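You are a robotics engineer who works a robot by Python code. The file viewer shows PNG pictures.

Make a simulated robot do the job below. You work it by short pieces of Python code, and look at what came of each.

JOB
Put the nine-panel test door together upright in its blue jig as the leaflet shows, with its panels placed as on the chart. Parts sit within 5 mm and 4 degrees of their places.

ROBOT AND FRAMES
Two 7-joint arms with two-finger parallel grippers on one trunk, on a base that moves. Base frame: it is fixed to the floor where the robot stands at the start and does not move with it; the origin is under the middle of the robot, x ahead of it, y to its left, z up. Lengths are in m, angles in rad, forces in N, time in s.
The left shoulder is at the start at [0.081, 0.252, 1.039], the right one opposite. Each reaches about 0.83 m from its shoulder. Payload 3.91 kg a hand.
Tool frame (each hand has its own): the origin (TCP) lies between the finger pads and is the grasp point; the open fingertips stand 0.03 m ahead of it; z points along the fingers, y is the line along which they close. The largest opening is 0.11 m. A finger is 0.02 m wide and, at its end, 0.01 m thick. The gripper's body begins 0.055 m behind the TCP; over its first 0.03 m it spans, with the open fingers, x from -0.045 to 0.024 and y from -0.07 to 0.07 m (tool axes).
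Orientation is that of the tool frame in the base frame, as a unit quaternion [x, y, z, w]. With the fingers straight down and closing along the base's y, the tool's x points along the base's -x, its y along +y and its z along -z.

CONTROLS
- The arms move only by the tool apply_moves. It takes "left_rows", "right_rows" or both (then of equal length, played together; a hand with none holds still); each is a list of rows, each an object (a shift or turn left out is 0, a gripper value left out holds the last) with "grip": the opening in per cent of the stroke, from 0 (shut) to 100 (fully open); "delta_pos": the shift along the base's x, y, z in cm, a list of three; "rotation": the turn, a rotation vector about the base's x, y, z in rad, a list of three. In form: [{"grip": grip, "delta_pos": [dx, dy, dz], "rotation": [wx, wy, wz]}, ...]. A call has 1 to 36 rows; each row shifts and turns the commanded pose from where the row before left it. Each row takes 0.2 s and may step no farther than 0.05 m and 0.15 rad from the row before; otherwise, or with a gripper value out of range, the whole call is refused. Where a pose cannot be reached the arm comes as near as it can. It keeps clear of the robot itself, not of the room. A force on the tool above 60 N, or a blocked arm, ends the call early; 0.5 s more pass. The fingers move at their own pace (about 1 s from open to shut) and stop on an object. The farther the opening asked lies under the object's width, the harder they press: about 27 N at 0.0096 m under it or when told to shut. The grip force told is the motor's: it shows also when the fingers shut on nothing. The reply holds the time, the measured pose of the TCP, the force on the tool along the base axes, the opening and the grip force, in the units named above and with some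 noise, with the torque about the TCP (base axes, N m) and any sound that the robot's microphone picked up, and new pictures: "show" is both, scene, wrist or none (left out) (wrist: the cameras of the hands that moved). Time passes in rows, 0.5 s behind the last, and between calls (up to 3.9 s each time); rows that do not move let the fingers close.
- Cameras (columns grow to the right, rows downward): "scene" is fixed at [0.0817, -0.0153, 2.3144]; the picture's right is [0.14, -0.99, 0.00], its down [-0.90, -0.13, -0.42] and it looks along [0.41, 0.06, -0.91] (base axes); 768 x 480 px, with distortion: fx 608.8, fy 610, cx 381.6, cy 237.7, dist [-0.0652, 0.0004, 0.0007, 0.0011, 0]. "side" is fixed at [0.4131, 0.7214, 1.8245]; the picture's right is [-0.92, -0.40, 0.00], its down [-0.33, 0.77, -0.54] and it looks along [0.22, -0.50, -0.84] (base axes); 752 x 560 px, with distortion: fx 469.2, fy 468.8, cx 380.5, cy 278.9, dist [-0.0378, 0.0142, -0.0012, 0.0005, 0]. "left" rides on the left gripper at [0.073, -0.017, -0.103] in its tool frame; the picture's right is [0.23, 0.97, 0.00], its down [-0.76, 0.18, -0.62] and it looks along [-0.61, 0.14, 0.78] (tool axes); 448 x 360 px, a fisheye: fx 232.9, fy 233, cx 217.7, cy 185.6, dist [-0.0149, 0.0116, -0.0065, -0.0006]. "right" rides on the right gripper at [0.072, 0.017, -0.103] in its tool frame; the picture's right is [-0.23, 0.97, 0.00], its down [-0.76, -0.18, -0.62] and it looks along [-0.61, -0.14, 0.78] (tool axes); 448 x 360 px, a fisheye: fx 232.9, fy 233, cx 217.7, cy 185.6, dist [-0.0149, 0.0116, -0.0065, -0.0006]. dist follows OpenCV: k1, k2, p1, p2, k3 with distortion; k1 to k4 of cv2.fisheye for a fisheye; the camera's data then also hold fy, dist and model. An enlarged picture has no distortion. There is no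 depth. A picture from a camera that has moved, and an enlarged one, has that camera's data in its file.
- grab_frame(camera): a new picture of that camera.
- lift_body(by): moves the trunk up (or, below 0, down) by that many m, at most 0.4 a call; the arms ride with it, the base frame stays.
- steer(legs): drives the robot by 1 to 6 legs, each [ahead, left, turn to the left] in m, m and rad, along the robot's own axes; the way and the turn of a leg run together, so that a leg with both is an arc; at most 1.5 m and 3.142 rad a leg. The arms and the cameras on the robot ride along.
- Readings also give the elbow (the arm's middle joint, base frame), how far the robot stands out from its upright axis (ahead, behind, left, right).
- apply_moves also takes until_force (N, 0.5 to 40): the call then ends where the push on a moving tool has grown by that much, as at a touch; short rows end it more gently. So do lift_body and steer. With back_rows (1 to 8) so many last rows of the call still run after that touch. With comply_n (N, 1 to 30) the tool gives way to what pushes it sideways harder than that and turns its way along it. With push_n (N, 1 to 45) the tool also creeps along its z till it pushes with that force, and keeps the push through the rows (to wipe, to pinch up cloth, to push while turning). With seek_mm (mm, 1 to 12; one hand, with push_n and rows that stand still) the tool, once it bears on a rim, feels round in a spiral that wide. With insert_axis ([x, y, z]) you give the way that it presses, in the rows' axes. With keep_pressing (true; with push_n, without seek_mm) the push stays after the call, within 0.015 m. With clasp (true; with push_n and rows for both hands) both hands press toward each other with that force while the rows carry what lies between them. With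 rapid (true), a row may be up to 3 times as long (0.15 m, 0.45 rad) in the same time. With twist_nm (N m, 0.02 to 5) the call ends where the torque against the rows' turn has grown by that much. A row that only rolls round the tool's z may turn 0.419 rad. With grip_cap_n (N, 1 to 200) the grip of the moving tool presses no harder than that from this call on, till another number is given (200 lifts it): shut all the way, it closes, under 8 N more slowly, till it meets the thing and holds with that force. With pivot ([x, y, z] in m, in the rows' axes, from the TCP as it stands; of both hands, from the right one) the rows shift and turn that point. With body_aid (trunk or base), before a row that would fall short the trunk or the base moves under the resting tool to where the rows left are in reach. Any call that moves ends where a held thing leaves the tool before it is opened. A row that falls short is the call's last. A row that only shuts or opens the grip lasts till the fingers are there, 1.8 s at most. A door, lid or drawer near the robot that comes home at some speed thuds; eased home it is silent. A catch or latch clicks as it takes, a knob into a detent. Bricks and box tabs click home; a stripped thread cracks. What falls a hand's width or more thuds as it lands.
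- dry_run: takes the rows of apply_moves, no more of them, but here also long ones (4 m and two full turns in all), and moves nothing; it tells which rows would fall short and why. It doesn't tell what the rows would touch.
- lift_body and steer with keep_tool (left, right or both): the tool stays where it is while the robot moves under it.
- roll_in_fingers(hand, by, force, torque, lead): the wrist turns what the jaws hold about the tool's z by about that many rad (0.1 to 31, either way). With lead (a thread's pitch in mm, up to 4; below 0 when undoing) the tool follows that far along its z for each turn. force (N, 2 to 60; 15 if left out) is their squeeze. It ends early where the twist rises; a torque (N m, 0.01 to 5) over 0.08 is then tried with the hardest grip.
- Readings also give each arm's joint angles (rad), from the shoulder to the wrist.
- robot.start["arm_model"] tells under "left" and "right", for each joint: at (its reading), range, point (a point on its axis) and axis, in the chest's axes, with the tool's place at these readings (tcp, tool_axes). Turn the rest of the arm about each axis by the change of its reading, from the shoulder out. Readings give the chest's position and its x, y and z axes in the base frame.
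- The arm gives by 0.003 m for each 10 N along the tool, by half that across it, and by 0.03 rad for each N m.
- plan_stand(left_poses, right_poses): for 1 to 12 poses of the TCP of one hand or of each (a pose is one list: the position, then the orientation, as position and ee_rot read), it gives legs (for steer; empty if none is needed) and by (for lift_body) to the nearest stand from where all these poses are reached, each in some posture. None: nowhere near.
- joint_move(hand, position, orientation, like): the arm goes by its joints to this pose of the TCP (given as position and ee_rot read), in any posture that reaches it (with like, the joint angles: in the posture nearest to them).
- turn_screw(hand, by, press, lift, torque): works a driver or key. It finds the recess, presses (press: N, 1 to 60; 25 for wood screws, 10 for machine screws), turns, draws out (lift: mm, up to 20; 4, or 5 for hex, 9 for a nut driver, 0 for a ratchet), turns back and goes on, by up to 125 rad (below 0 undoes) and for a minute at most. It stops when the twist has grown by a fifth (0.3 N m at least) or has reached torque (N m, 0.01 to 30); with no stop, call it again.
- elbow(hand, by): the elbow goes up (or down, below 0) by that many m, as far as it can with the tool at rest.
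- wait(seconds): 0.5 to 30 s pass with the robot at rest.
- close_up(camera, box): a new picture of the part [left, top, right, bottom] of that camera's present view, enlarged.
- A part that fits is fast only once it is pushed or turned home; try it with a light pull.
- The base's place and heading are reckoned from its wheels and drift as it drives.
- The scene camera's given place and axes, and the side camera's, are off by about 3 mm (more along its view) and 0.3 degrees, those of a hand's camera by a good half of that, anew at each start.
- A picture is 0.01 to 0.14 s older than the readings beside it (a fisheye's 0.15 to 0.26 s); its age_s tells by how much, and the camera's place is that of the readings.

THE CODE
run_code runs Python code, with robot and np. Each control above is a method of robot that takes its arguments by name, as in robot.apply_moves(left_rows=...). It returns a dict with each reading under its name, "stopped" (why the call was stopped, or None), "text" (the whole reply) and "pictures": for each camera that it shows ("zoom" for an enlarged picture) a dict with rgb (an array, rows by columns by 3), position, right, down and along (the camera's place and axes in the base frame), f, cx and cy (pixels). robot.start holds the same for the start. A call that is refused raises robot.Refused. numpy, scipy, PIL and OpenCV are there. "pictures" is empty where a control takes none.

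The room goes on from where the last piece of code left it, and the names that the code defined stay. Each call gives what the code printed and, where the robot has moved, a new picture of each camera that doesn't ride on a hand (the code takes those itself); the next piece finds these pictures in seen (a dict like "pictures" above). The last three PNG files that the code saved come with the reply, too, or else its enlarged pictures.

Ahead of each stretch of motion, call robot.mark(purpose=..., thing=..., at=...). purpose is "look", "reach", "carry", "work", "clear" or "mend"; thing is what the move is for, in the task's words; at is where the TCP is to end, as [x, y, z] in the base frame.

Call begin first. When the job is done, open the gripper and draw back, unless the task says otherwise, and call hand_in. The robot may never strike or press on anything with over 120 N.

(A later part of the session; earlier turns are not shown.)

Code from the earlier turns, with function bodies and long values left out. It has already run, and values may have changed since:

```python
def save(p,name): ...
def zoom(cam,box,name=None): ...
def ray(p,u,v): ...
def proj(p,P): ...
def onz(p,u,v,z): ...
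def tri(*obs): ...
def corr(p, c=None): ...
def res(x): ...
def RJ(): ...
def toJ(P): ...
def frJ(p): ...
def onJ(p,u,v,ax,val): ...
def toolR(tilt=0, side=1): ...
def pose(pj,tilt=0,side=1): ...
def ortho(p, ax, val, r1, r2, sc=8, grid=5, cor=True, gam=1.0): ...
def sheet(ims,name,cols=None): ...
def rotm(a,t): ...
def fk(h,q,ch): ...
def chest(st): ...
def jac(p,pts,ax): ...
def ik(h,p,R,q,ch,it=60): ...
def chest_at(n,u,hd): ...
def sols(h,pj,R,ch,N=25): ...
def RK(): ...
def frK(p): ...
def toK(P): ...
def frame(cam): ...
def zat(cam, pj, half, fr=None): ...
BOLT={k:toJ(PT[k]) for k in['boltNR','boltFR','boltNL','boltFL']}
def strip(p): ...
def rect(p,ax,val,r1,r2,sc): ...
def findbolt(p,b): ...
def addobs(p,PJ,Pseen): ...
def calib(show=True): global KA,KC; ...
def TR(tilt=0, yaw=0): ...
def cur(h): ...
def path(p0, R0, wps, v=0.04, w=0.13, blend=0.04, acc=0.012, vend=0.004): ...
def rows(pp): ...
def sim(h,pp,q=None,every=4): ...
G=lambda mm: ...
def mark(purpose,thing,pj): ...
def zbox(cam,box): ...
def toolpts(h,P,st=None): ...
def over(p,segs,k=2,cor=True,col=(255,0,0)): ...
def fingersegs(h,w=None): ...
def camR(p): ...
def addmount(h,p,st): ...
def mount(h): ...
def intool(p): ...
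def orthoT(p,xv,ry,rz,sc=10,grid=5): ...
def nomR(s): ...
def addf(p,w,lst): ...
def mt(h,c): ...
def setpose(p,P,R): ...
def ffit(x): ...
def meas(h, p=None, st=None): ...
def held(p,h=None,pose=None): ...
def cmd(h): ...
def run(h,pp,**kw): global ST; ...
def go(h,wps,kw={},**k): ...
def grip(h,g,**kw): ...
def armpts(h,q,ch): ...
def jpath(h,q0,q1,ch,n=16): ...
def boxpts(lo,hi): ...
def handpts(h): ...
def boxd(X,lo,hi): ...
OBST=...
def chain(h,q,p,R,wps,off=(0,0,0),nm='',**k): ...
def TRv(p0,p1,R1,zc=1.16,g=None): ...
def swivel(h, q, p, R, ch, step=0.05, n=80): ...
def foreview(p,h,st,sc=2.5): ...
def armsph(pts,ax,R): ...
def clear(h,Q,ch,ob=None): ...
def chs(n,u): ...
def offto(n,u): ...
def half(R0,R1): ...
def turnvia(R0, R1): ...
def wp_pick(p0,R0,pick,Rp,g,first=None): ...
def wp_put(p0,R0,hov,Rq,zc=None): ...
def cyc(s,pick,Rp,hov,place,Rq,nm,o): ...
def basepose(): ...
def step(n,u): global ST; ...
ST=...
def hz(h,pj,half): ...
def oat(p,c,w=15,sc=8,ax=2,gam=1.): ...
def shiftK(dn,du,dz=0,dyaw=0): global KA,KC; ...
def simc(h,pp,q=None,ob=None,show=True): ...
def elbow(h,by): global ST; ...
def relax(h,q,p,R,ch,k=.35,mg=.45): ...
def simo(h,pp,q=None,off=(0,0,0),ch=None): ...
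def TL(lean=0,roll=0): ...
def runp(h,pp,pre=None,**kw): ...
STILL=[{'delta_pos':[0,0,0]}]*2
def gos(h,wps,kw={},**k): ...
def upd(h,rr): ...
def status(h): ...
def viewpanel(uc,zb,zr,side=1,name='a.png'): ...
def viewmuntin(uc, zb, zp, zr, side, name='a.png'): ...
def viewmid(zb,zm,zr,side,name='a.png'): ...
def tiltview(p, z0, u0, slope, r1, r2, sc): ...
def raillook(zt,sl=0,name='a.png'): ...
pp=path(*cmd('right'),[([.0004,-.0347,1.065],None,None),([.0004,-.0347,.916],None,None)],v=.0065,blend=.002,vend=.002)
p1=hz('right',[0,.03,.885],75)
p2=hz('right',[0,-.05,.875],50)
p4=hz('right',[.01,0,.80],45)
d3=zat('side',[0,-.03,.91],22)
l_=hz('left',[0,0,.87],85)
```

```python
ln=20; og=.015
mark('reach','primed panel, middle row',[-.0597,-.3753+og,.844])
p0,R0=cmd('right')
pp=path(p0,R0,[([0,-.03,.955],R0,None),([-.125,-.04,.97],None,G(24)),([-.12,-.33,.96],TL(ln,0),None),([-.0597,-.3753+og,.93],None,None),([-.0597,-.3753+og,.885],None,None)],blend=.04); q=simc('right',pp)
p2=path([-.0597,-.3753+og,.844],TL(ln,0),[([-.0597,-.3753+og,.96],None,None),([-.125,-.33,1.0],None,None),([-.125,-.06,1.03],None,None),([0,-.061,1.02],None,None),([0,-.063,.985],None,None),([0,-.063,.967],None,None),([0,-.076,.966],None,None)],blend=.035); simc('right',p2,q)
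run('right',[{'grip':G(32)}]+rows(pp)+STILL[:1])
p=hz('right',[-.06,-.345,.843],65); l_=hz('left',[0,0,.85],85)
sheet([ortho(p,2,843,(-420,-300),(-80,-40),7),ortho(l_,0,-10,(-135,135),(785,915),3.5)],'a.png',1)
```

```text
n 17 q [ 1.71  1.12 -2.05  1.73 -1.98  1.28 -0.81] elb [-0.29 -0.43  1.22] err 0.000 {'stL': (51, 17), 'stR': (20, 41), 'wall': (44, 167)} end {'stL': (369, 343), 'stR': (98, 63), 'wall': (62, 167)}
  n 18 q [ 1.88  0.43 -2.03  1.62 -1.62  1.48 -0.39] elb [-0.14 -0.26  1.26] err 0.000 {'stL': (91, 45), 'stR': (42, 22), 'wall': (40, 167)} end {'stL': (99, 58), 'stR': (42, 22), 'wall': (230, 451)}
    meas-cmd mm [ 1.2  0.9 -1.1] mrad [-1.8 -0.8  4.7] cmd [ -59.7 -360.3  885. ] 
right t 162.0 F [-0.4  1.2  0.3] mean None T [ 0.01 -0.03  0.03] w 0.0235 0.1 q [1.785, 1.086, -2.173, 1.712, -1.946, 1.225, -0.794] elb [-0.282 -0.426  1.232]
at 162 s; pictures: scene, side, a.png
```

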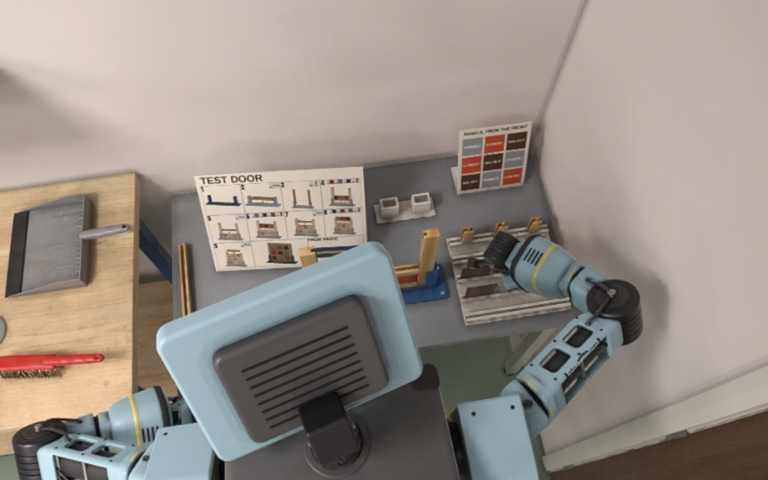

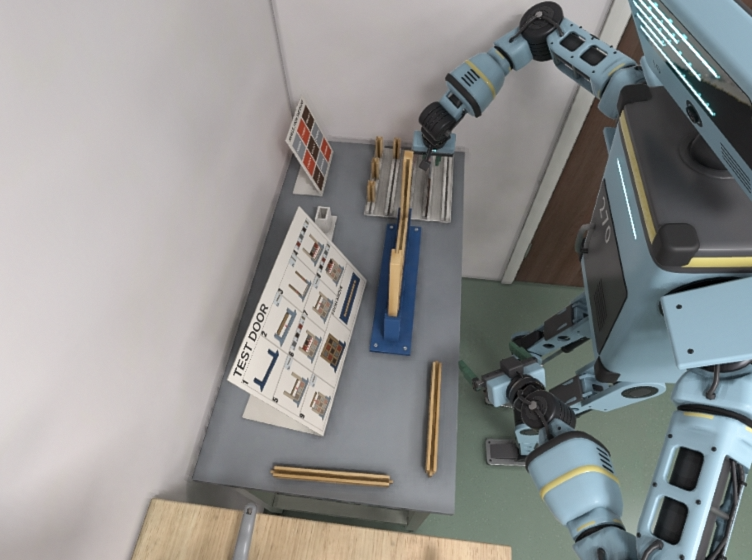

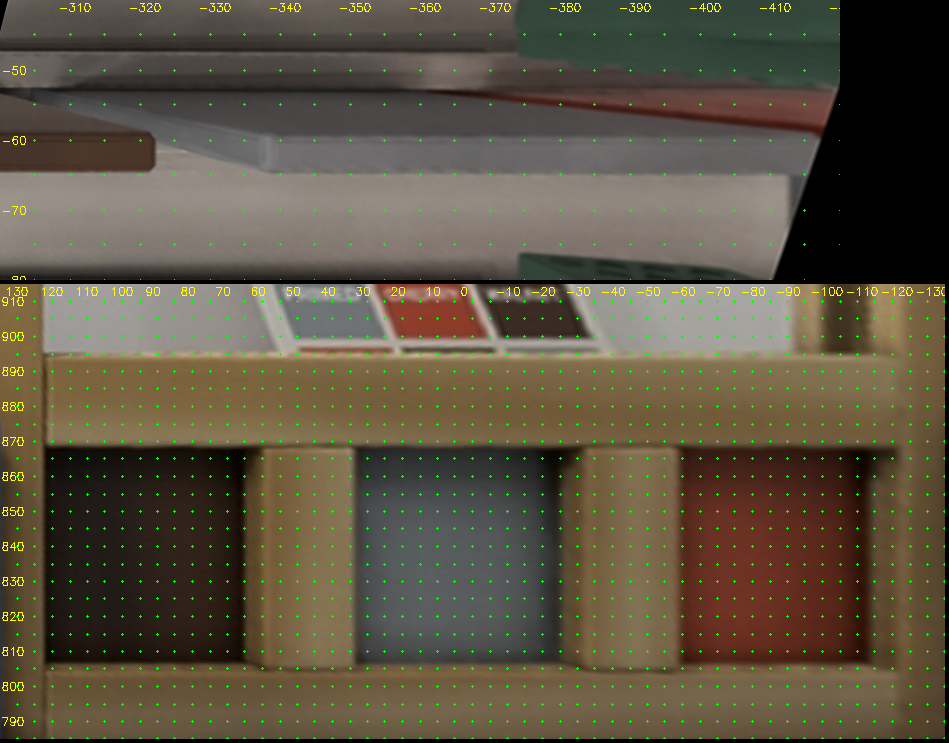

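```python
go('right',[([-.0615,-.361,.844],None,None)],v=.025)
grip('right',0)
mark('carry','primed panel, middle row right',[0,-.076,.965])
pp=path(*cmd('right'),[([-.0615,-.361,.96],None,None),([-.125,-.33,1.0],None,None),([-.125,-.06,1.03],None,None),([0,-.061,1.02],None,None),([0,-.0625,.984],None,None)],blend=.035); simc('right',pp)
run('right',rows(pp)+STILL)
p,p2=viewpanel(-78,903,894,1); l_=hz('left',[0,-.07,.92],45)
sheet([p2['rgb'],ortho(l_,0,-3,(-145,-20),(875,995),4)],'b.png')
```

```text
meas-cmd mm [ 1.8  0.5 -0.6] mrad [-1.9 -1.3  1.9] cmd [ -61.5 -361.   844. ] 
right t 163.1 F [ 1.  -0.2  0.4] mean None T [-0.02  0.01  0.  ] w 0.0235 0.1 q [1.688, 1.038, -2.178, 1.639, -1.977, 1.141, -0.764] elb [-0.268 -0.417  1.214]
    meas-cmd mm [ 2.   1.2 -2.5] mrad [-1.9 -1.3  1.9] cmd [ -61.5 -361.   844. ] 
right t 163.6 F [-0.2  1.   0.6] mean [0.3, 0.35, -0.48] T [ 0.03 -0.05 -0.02] w 0.0052 26.8 q [1.686, 1.037, -2.176, 1.639, -1.977, 1.141, -0.763] elb [-0.267 -0.415  1.212]
  n 18 q [ 1.9   0.4  -2.02  1.6  -1.58  1.5  -0.39] elb [-0.14 -0.25  1.28] err 0.000 {'stL': (96, 44), 'stR': (61, 36), 'wall': (39, 166)} end {'stL': (96, 45), 'stR': (61, 36), 'wall': (240, 465)}
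    meas-cmd mm [ 1.8  1.7 -0.9] mrad [-1.9 -1.3  1.9] cmd [  0.  -62.5 984. ] 
right t 167.7 F [-0.3  0.1  0.3] mean [0.2, -0.02, -0.79] T [ 0.01 -0.03 -0.01] w 0.0052 27.1 q [1.834, 0.422, -1.911, 1.6, -1.653, 1.581, -0.393] elb [-0.14  -0.254  1.253]
at 168 s; pictures: scene, side, a.png, b.png
```

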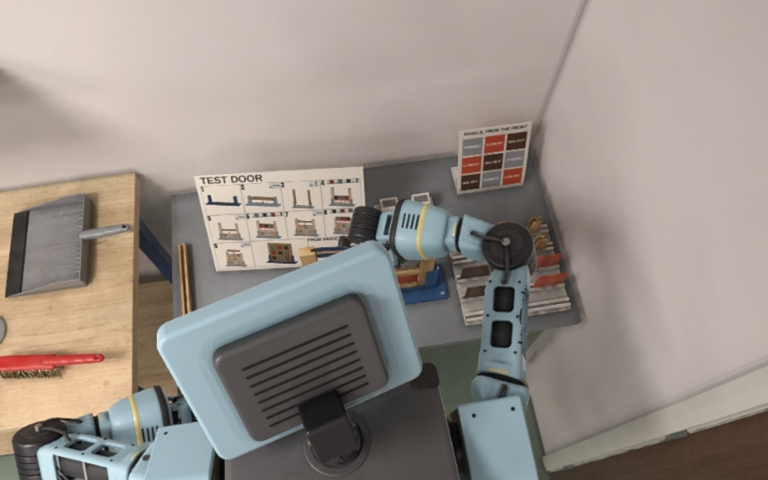

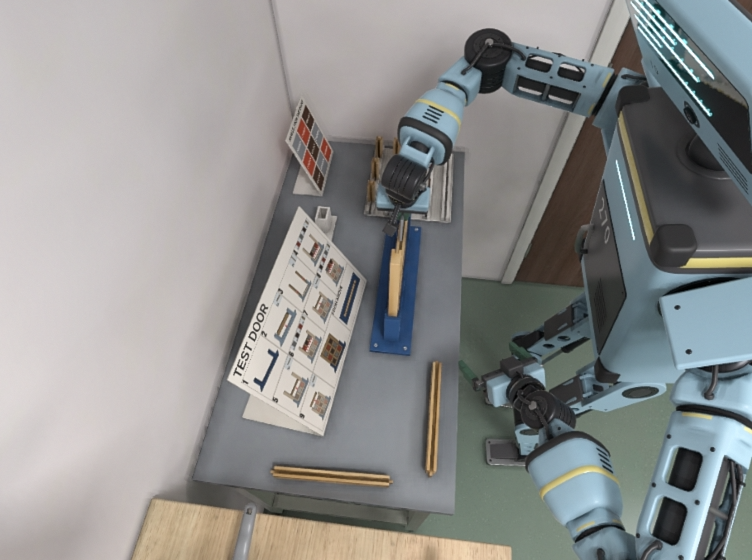

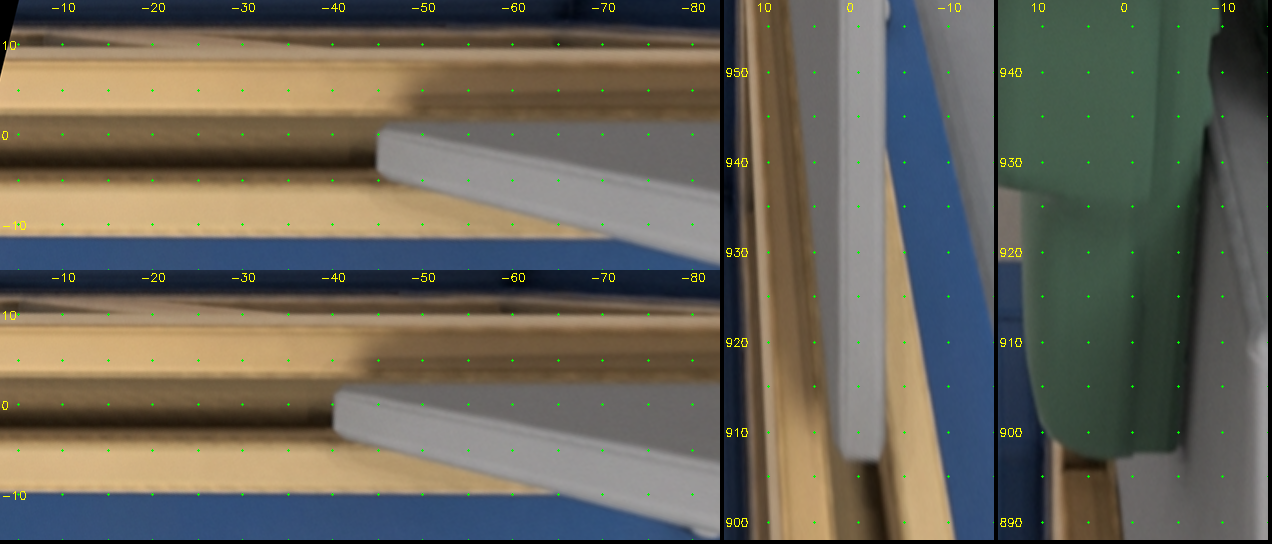

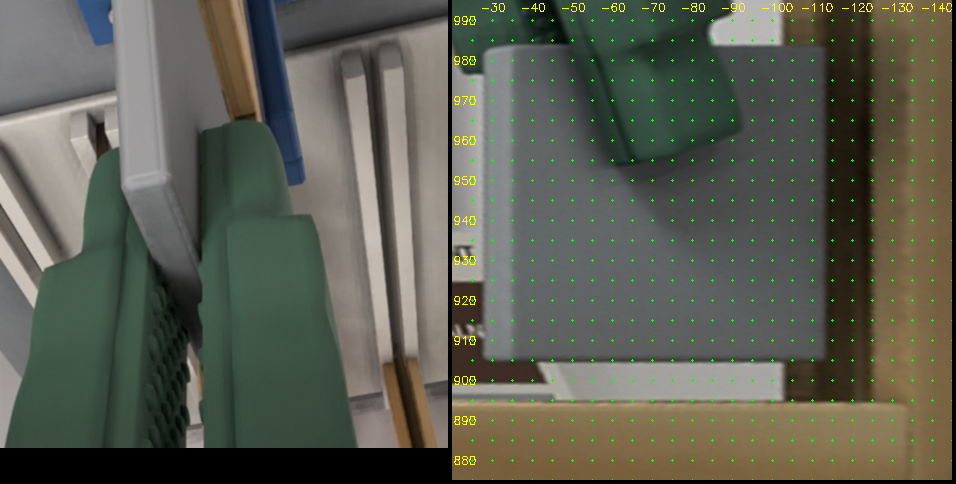

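```python
go('right',[([-.0011,-.0625,.980],None,None),([-.0011,-.0635,.9685],None,None),([-.0011,-.0763,.9675],None,None),([-.0011,-.0763,.963],None,None)],kw=dict(until_force=4),v=.004,blend=.003,vend=.002)
p,p2=viewpanel(-91,886,894,1); l_=hz('left',[0,-.07,.92],45)
sheet([ortho(l_,0,-3,(-145,-20),(875,995),4)],'b.png')
```

```text
!! stopped: stopped in row 8 (right hand): the force on the tool changed by as much as was asked; the commanded pose now l of 8
   row fraction 0.59 row mm [-0.  -0.4 -3.7]
    meas-cmd mm [ 3.   1.9 -1. ] mrad [-1.9 -1.3  1.9] cmd [ -1.1 -76.2 964.5] 
right t 170.3 F [1.1 0.4 0.3] mean None T [0.02 0.06 0.01] w 0.0052 27.0 q [1.82, 0.445, -1.95, 1.609, -1.674, 1.536, -0.396] elb [-0.145 -0.261  1.249]
at 170 s; pictures: scene, side, a.png, b.png
```

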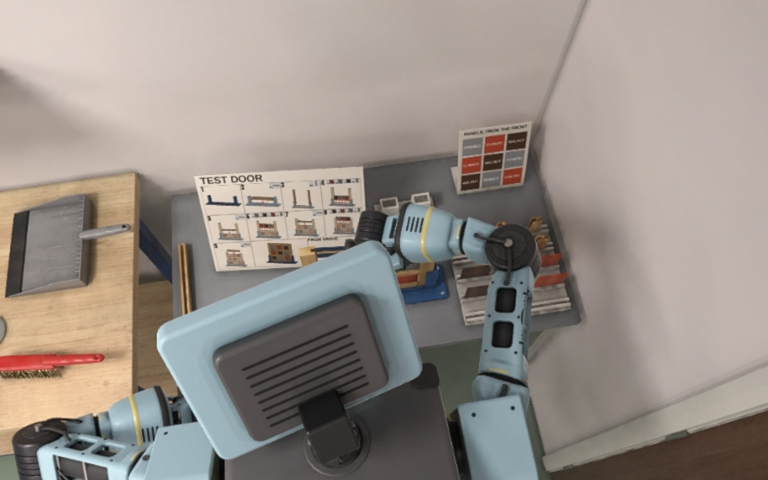

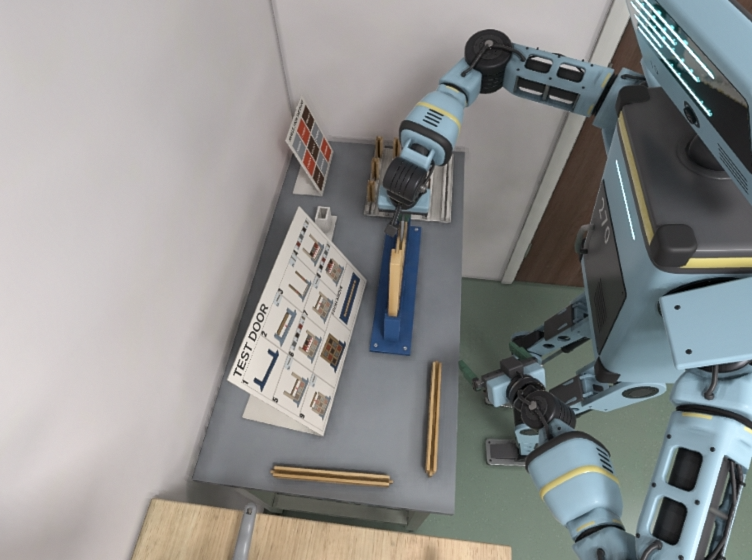

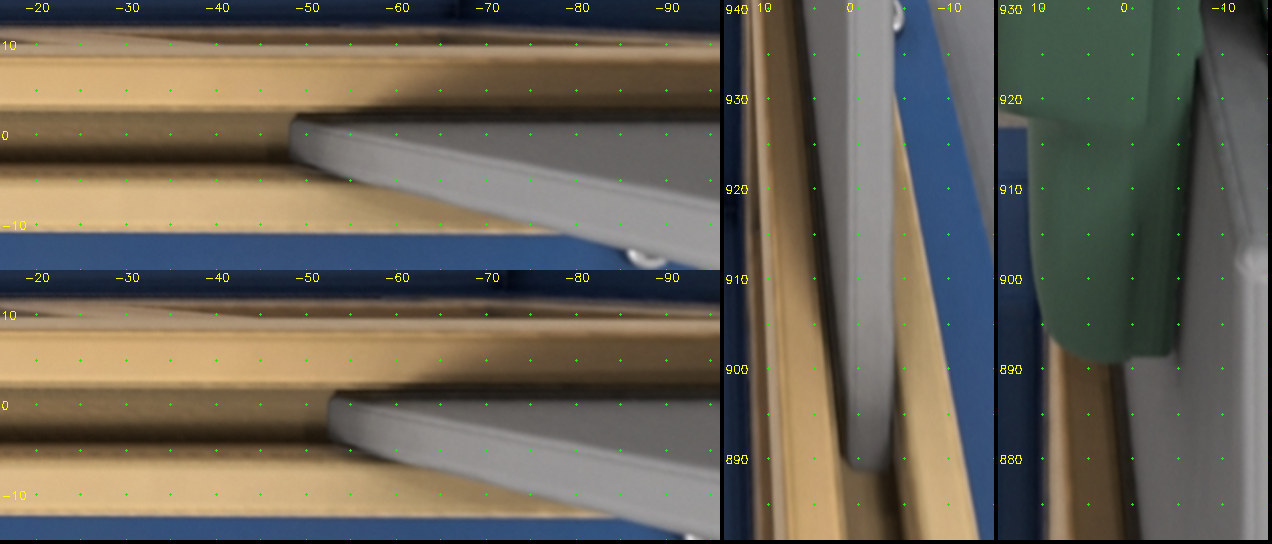

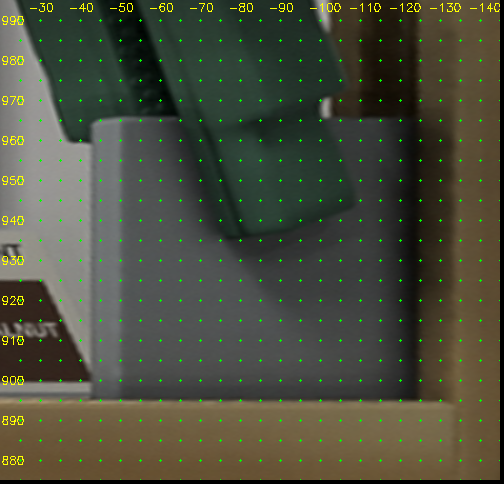

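```python
import inspect
print(BOLT, STILL)
s=frame('scene'); d=frame('side'); l=frame('left'); r=frame('right')
sheet([s['rgb'],d['rgb'],l['rgb'],r['rgb']],'a.png',2)
```

```text
{'boltNR': array([-0.0362, -0.1865,  0.7706]), 'boltFR': array([ 0.0362, -0.1865,  0.7706]), 'boltNL': array([-0.0362,  0.1865,  0.7706]), 'boltFL': array([0.0362, 0.1865, 0.7706])} [{'delta_pos': [0, 0, 0]}, {'delta_pos': [0, 0, 0]}]
at 170 s; pictures: a.png
```

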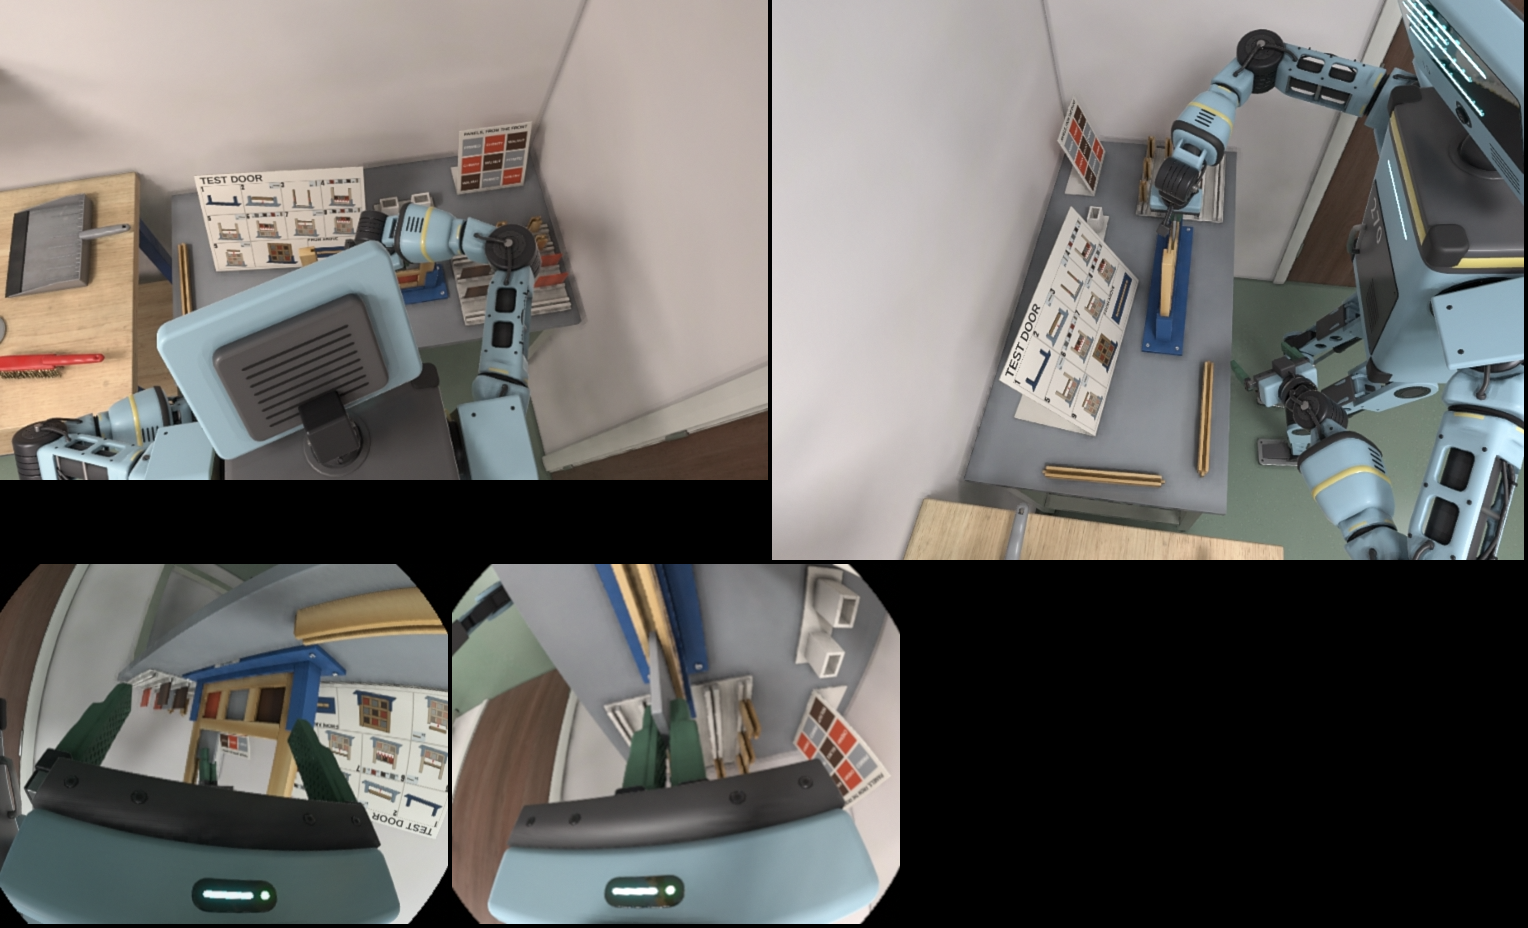

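```python
z1=zoom('scene',[190,160,370,275]); z2=zoom('side',[225,200,375,440]); z3=zoom('scene',[450,115,540,200])
sheet([z1['rgb'],z3['rgb']],'a.png'); sheet([np.rot90(z2['rgb'],-1)],'b.png')
print(cmd('right')[0], OBST)
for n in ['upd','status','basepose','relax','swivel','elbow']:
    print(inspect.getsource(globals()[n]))
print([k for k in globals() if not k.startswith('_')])
```

```text
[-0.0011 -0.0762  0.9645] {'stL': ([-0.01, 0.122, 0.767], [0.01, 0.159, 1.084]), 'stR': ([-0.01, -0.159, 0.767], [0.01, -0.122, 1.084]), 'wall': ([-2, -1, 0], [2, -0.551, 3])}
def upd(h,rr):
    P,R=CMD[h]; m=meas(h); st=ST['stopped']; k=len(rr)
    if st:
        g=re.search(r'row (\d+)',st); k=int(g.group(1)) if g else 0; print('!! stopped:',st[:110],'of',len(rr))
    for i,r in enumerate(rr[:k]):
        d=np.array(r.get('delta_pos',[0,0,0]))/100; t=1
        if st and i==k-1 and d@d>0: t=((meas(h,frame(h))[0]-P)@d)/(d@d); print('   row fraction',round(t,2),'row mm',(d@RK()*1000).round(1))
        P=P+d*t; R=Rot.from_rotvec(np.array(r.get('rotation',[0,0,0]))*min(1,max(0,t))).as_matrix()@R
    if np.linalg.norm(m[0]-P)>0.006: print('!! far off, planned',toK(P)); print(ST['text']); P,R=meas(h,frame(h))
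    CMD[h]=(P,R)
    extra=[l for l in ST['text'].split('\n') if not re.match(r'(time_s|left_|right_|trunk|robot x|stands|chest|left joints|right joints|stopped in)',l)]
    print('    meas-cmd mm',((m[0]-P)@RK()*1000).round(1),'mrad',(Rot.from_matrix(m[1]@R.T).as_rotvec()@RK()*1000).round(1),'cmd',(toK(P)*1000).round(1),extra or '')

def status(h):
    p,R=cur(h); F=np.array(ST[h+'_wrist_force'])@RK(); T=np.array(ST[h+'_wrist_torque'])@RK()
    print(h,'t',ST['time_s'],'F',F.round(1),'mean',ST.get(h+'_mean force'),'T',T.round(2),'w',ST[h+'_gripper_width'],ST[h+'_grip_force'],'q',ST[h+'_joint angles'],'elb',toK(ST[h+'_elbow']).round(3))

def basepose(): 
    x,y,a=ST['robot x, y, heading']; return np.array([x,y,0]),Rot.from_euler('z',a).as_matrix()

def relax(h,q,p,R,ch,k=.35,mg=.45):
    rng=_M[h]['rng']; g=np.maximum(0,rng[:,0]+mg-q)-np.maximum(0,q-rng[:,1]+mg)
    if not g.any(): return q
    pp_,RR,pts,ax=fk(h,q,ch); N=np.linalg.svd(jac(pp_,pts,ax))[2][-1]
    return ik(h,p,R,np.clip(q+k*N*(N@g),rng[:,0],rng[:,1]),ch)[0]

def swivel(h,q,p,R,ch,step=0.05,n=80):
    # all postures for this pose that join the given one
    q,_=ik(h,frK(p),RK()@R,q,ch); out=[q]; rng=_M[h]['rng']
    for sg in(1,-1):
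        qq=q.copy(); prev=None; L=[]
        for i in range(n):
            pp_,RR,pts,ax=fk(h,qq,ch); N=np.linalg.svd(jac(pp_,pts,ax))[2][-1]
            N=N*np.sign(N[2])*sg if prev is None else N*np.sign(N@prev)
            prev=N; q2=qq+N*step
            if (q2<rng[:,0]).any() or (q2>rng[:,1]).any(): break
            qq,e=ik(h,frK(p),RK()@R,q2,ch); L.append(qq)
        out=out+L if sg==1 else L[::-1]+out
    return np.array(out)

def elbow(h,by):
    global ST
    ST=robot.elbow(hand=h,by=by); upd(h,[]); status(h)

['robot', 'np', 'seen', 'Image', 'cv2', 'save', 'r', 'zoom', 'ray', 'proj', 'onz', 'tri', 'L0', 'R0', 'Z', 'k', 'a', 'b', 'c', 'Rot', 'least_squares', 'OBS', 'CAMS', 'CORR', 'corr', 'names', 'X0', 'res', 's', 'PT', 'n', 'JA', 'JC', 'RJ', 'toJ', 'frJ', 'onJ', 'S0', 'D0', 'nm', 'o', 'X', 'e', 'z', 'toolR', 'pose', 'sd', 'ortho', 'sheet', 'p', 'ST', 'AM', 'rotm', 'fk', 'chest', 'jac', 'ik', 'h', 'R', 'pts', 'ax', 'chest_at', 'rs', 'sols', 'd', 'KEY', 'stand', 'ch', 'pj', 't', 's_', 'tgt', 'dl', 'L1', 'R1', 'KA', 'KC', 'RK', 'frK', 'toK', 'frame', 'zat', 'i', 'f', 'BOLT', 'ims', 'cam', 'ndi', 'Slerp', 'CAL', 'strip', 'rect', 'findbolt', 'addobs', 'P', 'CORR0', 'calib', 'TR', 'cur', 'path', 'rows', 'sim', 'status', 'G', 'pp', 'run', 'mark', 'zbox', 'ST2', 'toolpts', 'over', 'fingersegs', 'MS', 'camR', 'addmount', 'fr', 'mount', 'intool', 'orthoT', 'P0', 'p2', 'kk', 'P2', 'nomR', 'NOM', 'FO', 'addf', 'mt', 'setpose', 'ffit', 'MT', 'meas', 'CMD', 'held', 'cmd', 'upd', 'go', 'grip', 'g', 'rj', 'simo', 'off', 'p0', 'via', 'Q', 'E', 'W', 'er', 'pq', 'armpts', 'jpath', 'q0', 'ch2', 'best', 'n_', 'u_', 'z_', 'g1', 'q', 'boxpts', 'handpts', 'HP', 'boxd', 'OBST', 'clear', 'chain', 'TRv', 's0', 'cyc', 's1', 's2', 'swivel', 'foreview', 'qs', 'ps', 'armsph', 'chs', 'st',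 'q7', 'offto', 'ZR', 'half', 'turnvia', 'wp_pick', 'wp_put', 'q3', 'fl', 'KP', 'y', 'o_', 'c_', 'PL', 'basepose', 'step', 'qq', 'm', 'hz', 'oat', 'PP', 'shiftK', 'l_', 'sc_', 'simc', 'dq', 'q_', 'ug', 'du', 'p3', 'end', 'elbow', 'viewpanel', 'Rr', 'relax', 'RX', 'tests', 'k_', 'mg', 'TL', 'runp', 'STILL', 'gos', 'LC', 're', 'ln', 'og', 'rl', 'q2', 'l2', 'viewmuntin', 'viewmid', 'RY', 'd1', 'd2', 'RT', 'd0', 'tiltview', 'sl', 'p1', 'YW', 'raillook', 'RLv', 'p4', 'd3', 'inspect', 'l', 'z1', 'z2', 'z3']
at 170 s; pictures: a.png, b.png
```

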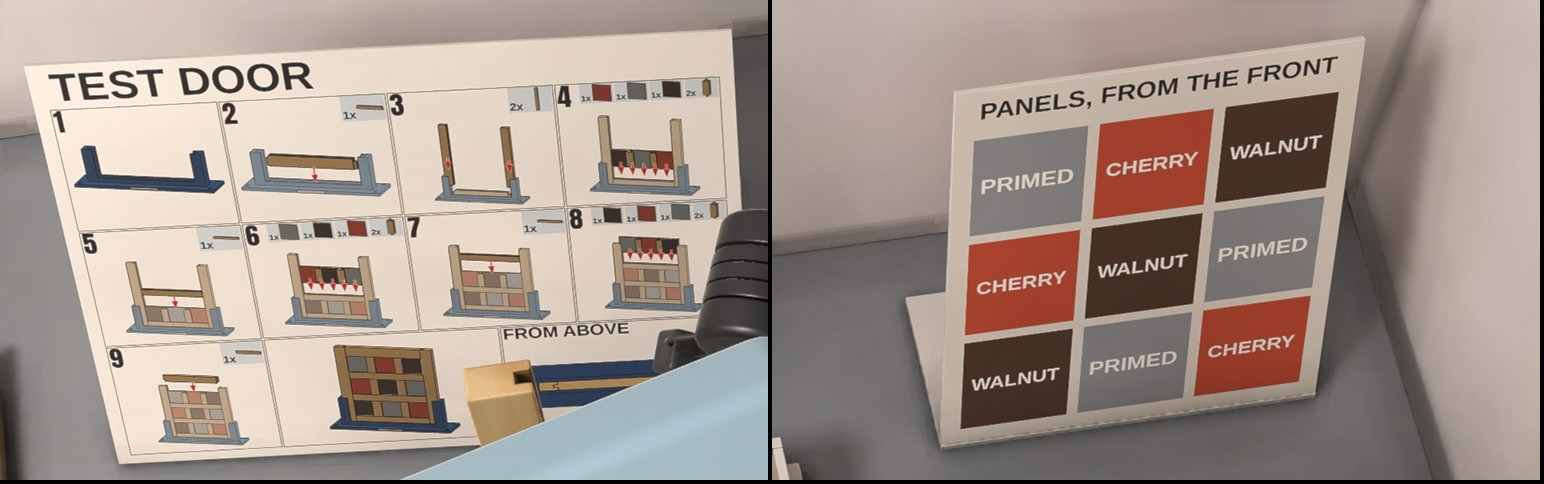

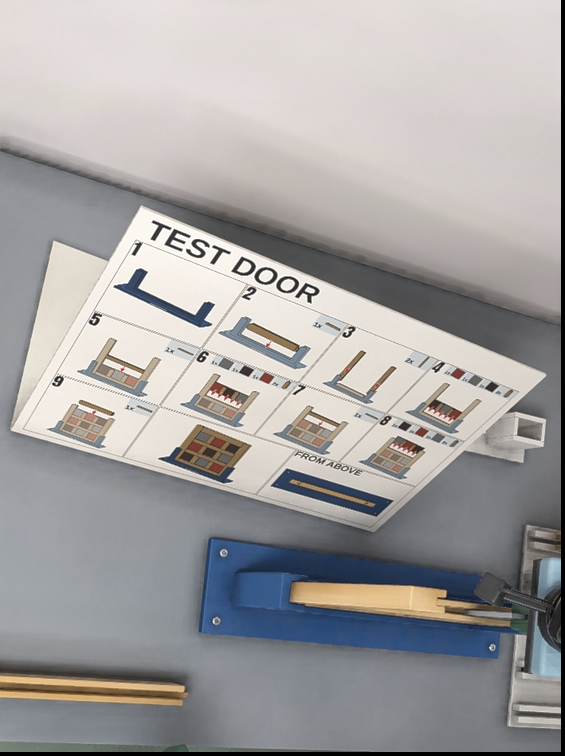

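```python
b3=np.array([0.0497-0.002,-0.4703-0.0015+0.012*np.tan(np.radians(20)),0.885])
pp=path(*cmd('right'),[([-0.001,-0.068,1.015],None,None),([-0.125,-0.08,1.015],None,None),([-0.125,-0.34,0.975],None,G(44)),([b3[0],b3[1],0.925],None,None),(b3,TL(20,0),None)],v=0.045,blend=0.05)
q=simc('right',pp)
pp2=path(b3,TL(20,0),[(b3-[0,0,.04],None,None)]); q=simc('right',pp2,q)
pp3=path(b3-[0,0,.04],TL(20,0),[(b3+[0,0,.02],None,None),([-0.03,-0.42,0.96],None,None),([-0.125,-0.33,1.03],None,None),([-0.125,-0.04,1.06],None,None),([-0.001,-0.04,1.06],None,None),([-0.001,-0.04,1.0435],None,None)],v=0.045); q=simc('right',pp3,q)
r=robot.dry_run(right_rows=rows(pp)+[{'delta_pos':[0,0,-4]}]); print(r['text'][:800])
```

```text
n 18 q [ 1.62  0.89 -1.98  0.96 -1.72  1.14 -1.37] elb [-0.23 -0.38  1.2 ] err 0.000 {'stL': (99, 53), 'stR': (35, 22), 'wall': (39, 60)} end {'stL': (462, 451), 'stR': (183, 172), 'wall': (80, 60)}
  n 3 q [ 1.52  0.83 -1.96  0.84 -1.7   1.07 -1.39] elb [-0.22 -0.37  1.17] err 0.000 {'stL': (457, 451), 'stR': (177, 172), 'wall': (80, 60)} end {'stL': (457, 451), 'stR': (177, 172), 'wall': (84, 60)}
  n 19 q [ 2.04  0.35 -2.01  1.61 -1.45  1.56 -0.38] elb [-0.14 -0.23  1.32] err 0.000 {'stL': (103, 38), 'stR': (103, 45), 'wall': (37, 60)} end {'stL': (103, 38), 'stR': (115, 64), 'wall': (255, 487)}
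every row is in reach
at 170 s; pictures: scene, side
```

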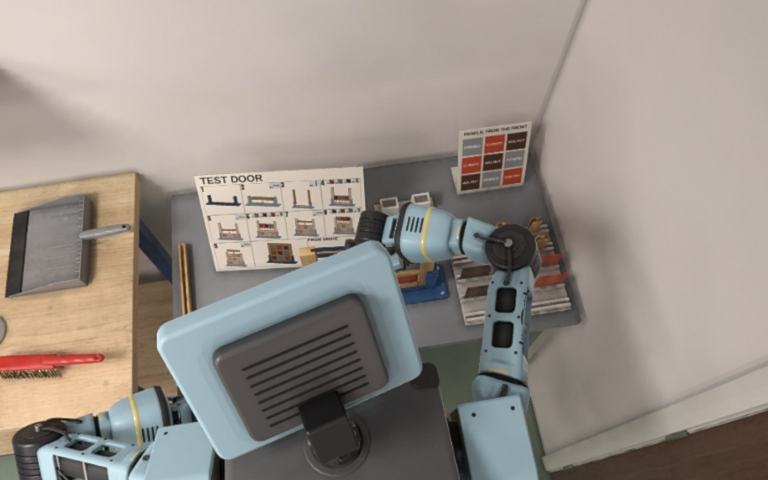

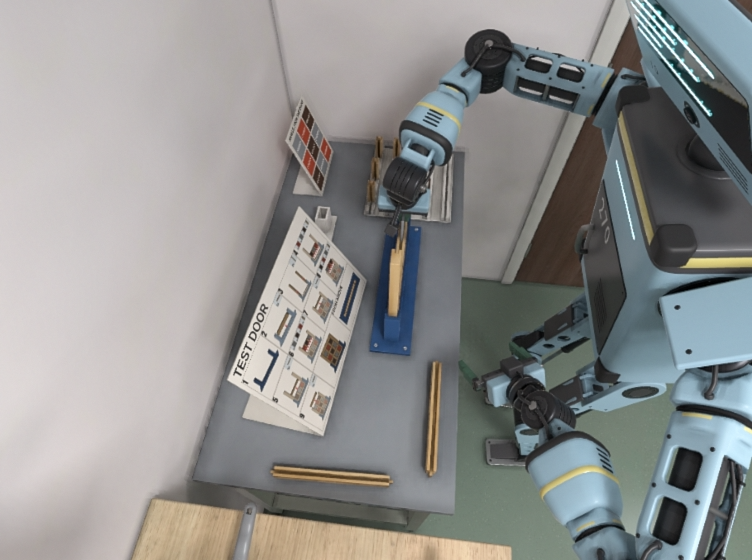

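```python
pp=path(*cmd('right'),[([-0.001,-0.068,1.02],None,None),([-0.125,-0.08,1.02],None,G(38)),([-0.125,-0.34,0.975],None,None),([b3[0],b3[1],0.925],None,None),(b3,TL(20,0),None)],v=0.045,blend=0.04)
print([ (p[0]*1000).round(0) for p in pp[:6]])
mark('reach','muntin for the middle row (right)',b3-[0,0,.04])
run('right',[{'grip':G(32)}]+rows(pp)+STILL[:1])
p=hz('right',[0.0497,-0.4703,0.842],45); l_=hz('left',[0,-0.085,0.93],55)
sheet([oat(p,[0.0497,-0.4703,0.842],25,9),oat(p,[0.0497,-0.4703,0.850],25,9),p['rgb'],ortho(l_,0,-3,(-140,-30),(880,980),6)],'a.png',2)
```

```text
[array([ -1., -76., 965.]), array([ -1., -74., 977.]), array([  -3.,  -70., 1006.]), array([ -40.,  -72., 1020.]), array([ -83.,  -76., 1020.]), array([-120.,  -96., 1017.])]
    meas-cmd mm [ 3.  -1.1 -1.8] mrad [-1.8 -0.8  4.7] cmd [  47.7 -467.4  885. ] 
right t 175.0 F [-0.3 -0.2  0.3] mean None T [-0.01 -0.02 -0.01] w 0.0382 0.0 q [1.663, 0.869, -2.063, 0.951, -1.665, 1.11, -1.367] elb [-0.223 -0.383  1.203]
at 175 s; pictures: scene, side, a.png
```

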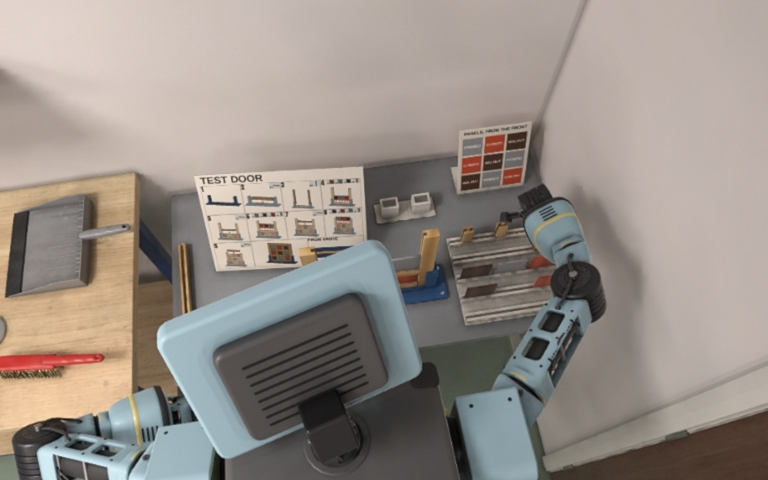

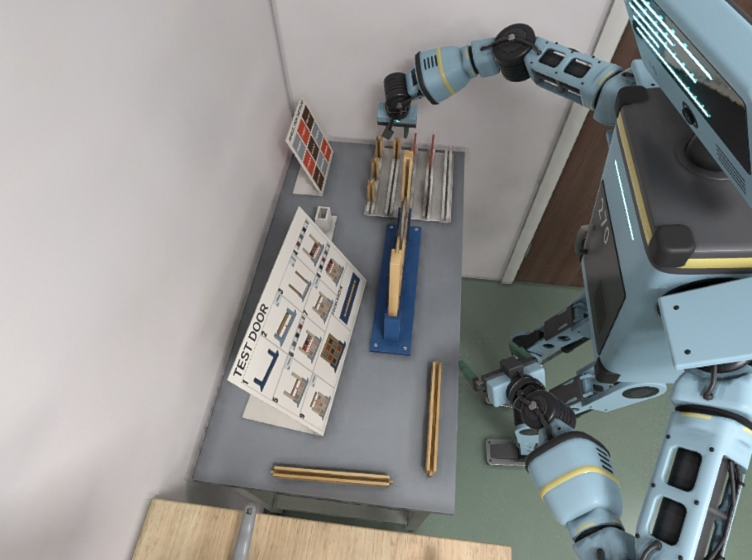

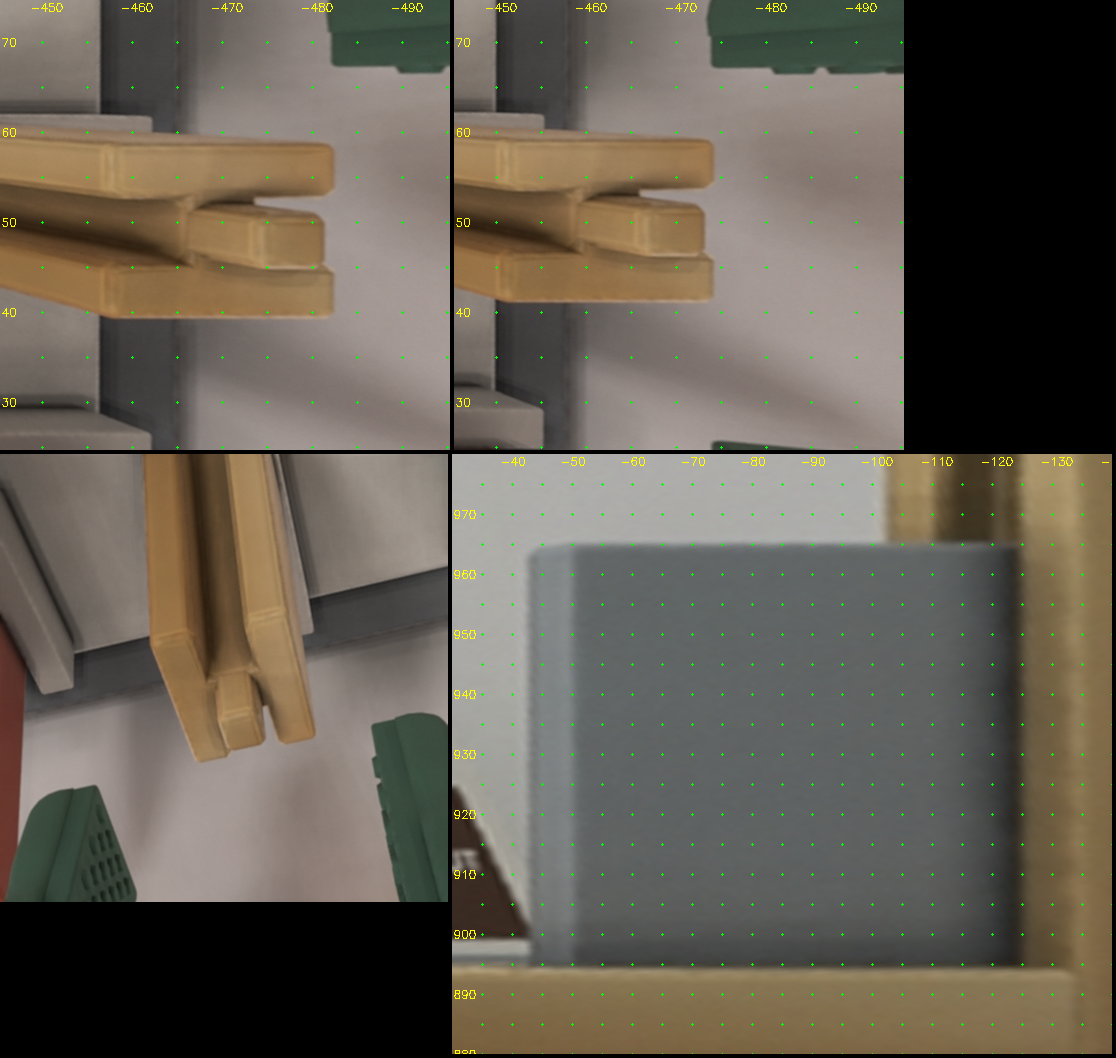

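```python
g=np.array([0.0494,-0.4695+0.0044,0.845])
go('right',[(g,None,None)],v=0.025)
grip('right',0)
assert 0.016<ST['right_gripper_width']<0.022
p=hz('right',g-[0,0.004,0.003],45)
sheet([oat(p,[0.0494,-0.4695,0.842],25,9),p['rgb']],'a.png',2)
hov=np.array([-0.001,-0.0445+0.0044,1.0435])
pp=path(*cmd('right'),[(g+[0,0,.045],None,None),([-0.03,-0.42,0.975],None,None),([-0.125,-0.33,1.03],None,None),([-0.125,-0.04,1.055],None,None),(hov+[0,0,.008],None,None),(hov,None,None)],v=0.045,blend=0.03)
simc('right',pp); print([ (p[0]*1000).round(0) for p in pp[:6]])
```

```text
meas-cmd mm [ 1.8  0.2 -0.9] mrad [-1.8 -0.8  4.7] cmd [  49.4 -465.1  845. ] 
right t 176.1 F [-0.8 -0.5  0.4] mean None T [ 0.02  0.02 -0.03] w 0.0382 0.0 q [1.559, 0.801, -2.046, 0.833, -1.641, 1.04, -1.391] elb [-0.212 -0.366  1.176]
    meas-cmd mm [ 1.8  2.  -1.2] mrad [-1.8 -0.8  4.7] cmd [  49.4 -465.1  845. ] 
right t 176.6 F [-0.4 -0.4 -0.2] mean [0.06, 0.11, 0.38] T [0.01 0.04 0.05] w 0.0196 27.3 q [1.56, 0.803, -2.046, 0.838, -1.641, 1.044, -1.389] elb [-0.215 -0.364  1.174]
  n 19 q [ 2.05  0.35 -2.01  1.61 -1.45  1.55 -0.38] elb [-0.14 -0.23  1.32] err 0.000 {'stL': (103, 38), 'stR': (102, 44), 'wall': (35, 62)} end {'stL': (103, 38), 'stR': (115, 64), 'wall': (255, 487)}
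[array([  49., -465.,  845.]), array([  49., -465.,  857.]), array([  46., -463.,  887.]), array([  22., -450.,  919.]), array([  -5., -434.,  949.]), array([ -34., -415.,  976.])]
at 177 s; pictures: scene, side, a.png
```

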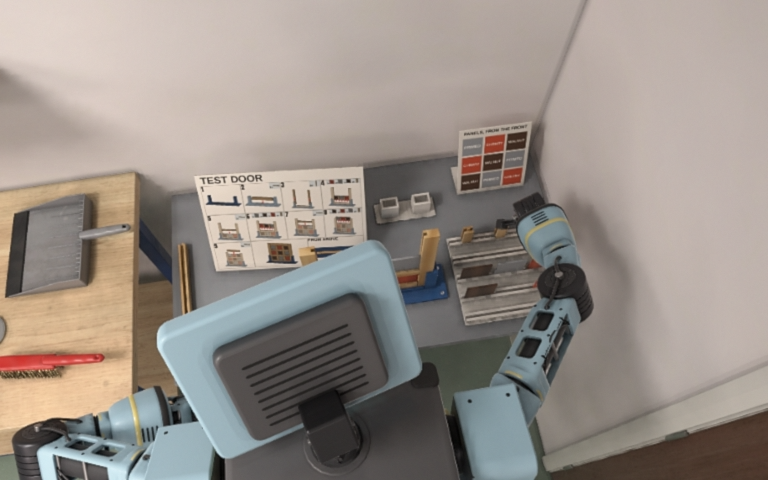

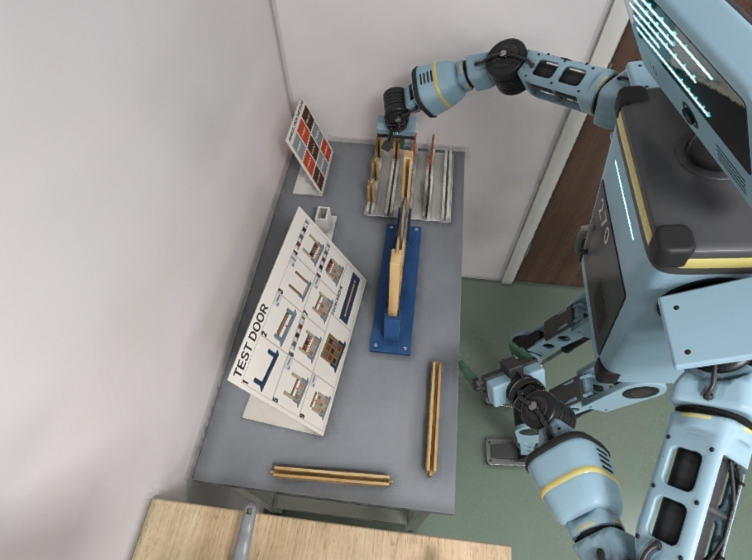

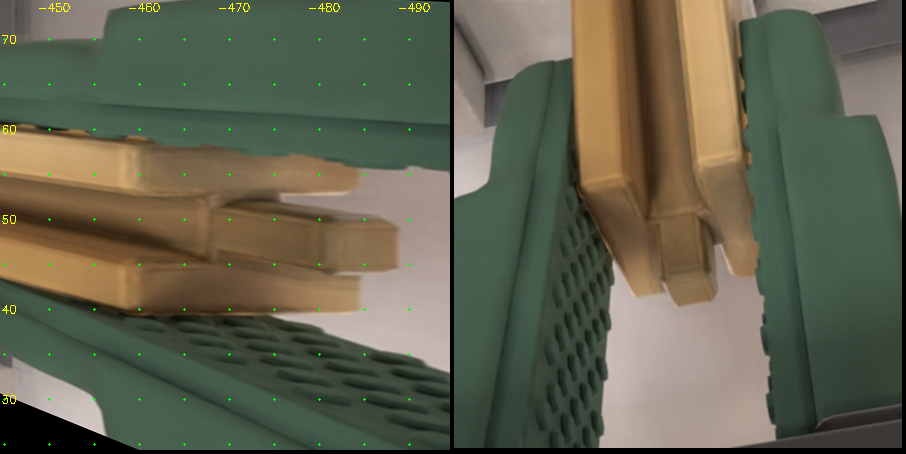

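```python
hov=np.array([-0.001,-0.0445+0.0055,1.0445])
pp=path(*cmd('right'),[(g+[0,0,.058],None,None),([-0.03,-0.42,0.98],None,None),([-0.125,-0.33,1.03],None,None),([-0.125,-0.04,1.058],None,None),(hov+[0,0,.01],None,None),(hov,None,None)],v=0.045,blend=0.03)
mark('carry','muntin for the middle row (right)',hov-[0,0,.083])
run('right',rows(pp)+STILL)
viewmuntin(-44.5,977.5,965.7,894,1)
```

```text
meas-cmd mm [ 0.9  2.5 -0.5] mrad [-1.8 -0.8  4.7] cmd [  -1.   -39.  1044.5] 
right t 180.9 F [-0.8 -0.2  0.1] mean [0.09, 0.14, -0.51] T [ 0.01 -0.01 -0.02] w 0.0196 26.6 q [1.948, 0.375, -1.878, 1.602, -1.538, 1.653, -0.382] elb [-0.139 -0.238  1.293]
at 181 s; pictures: scene, side, a.png
```

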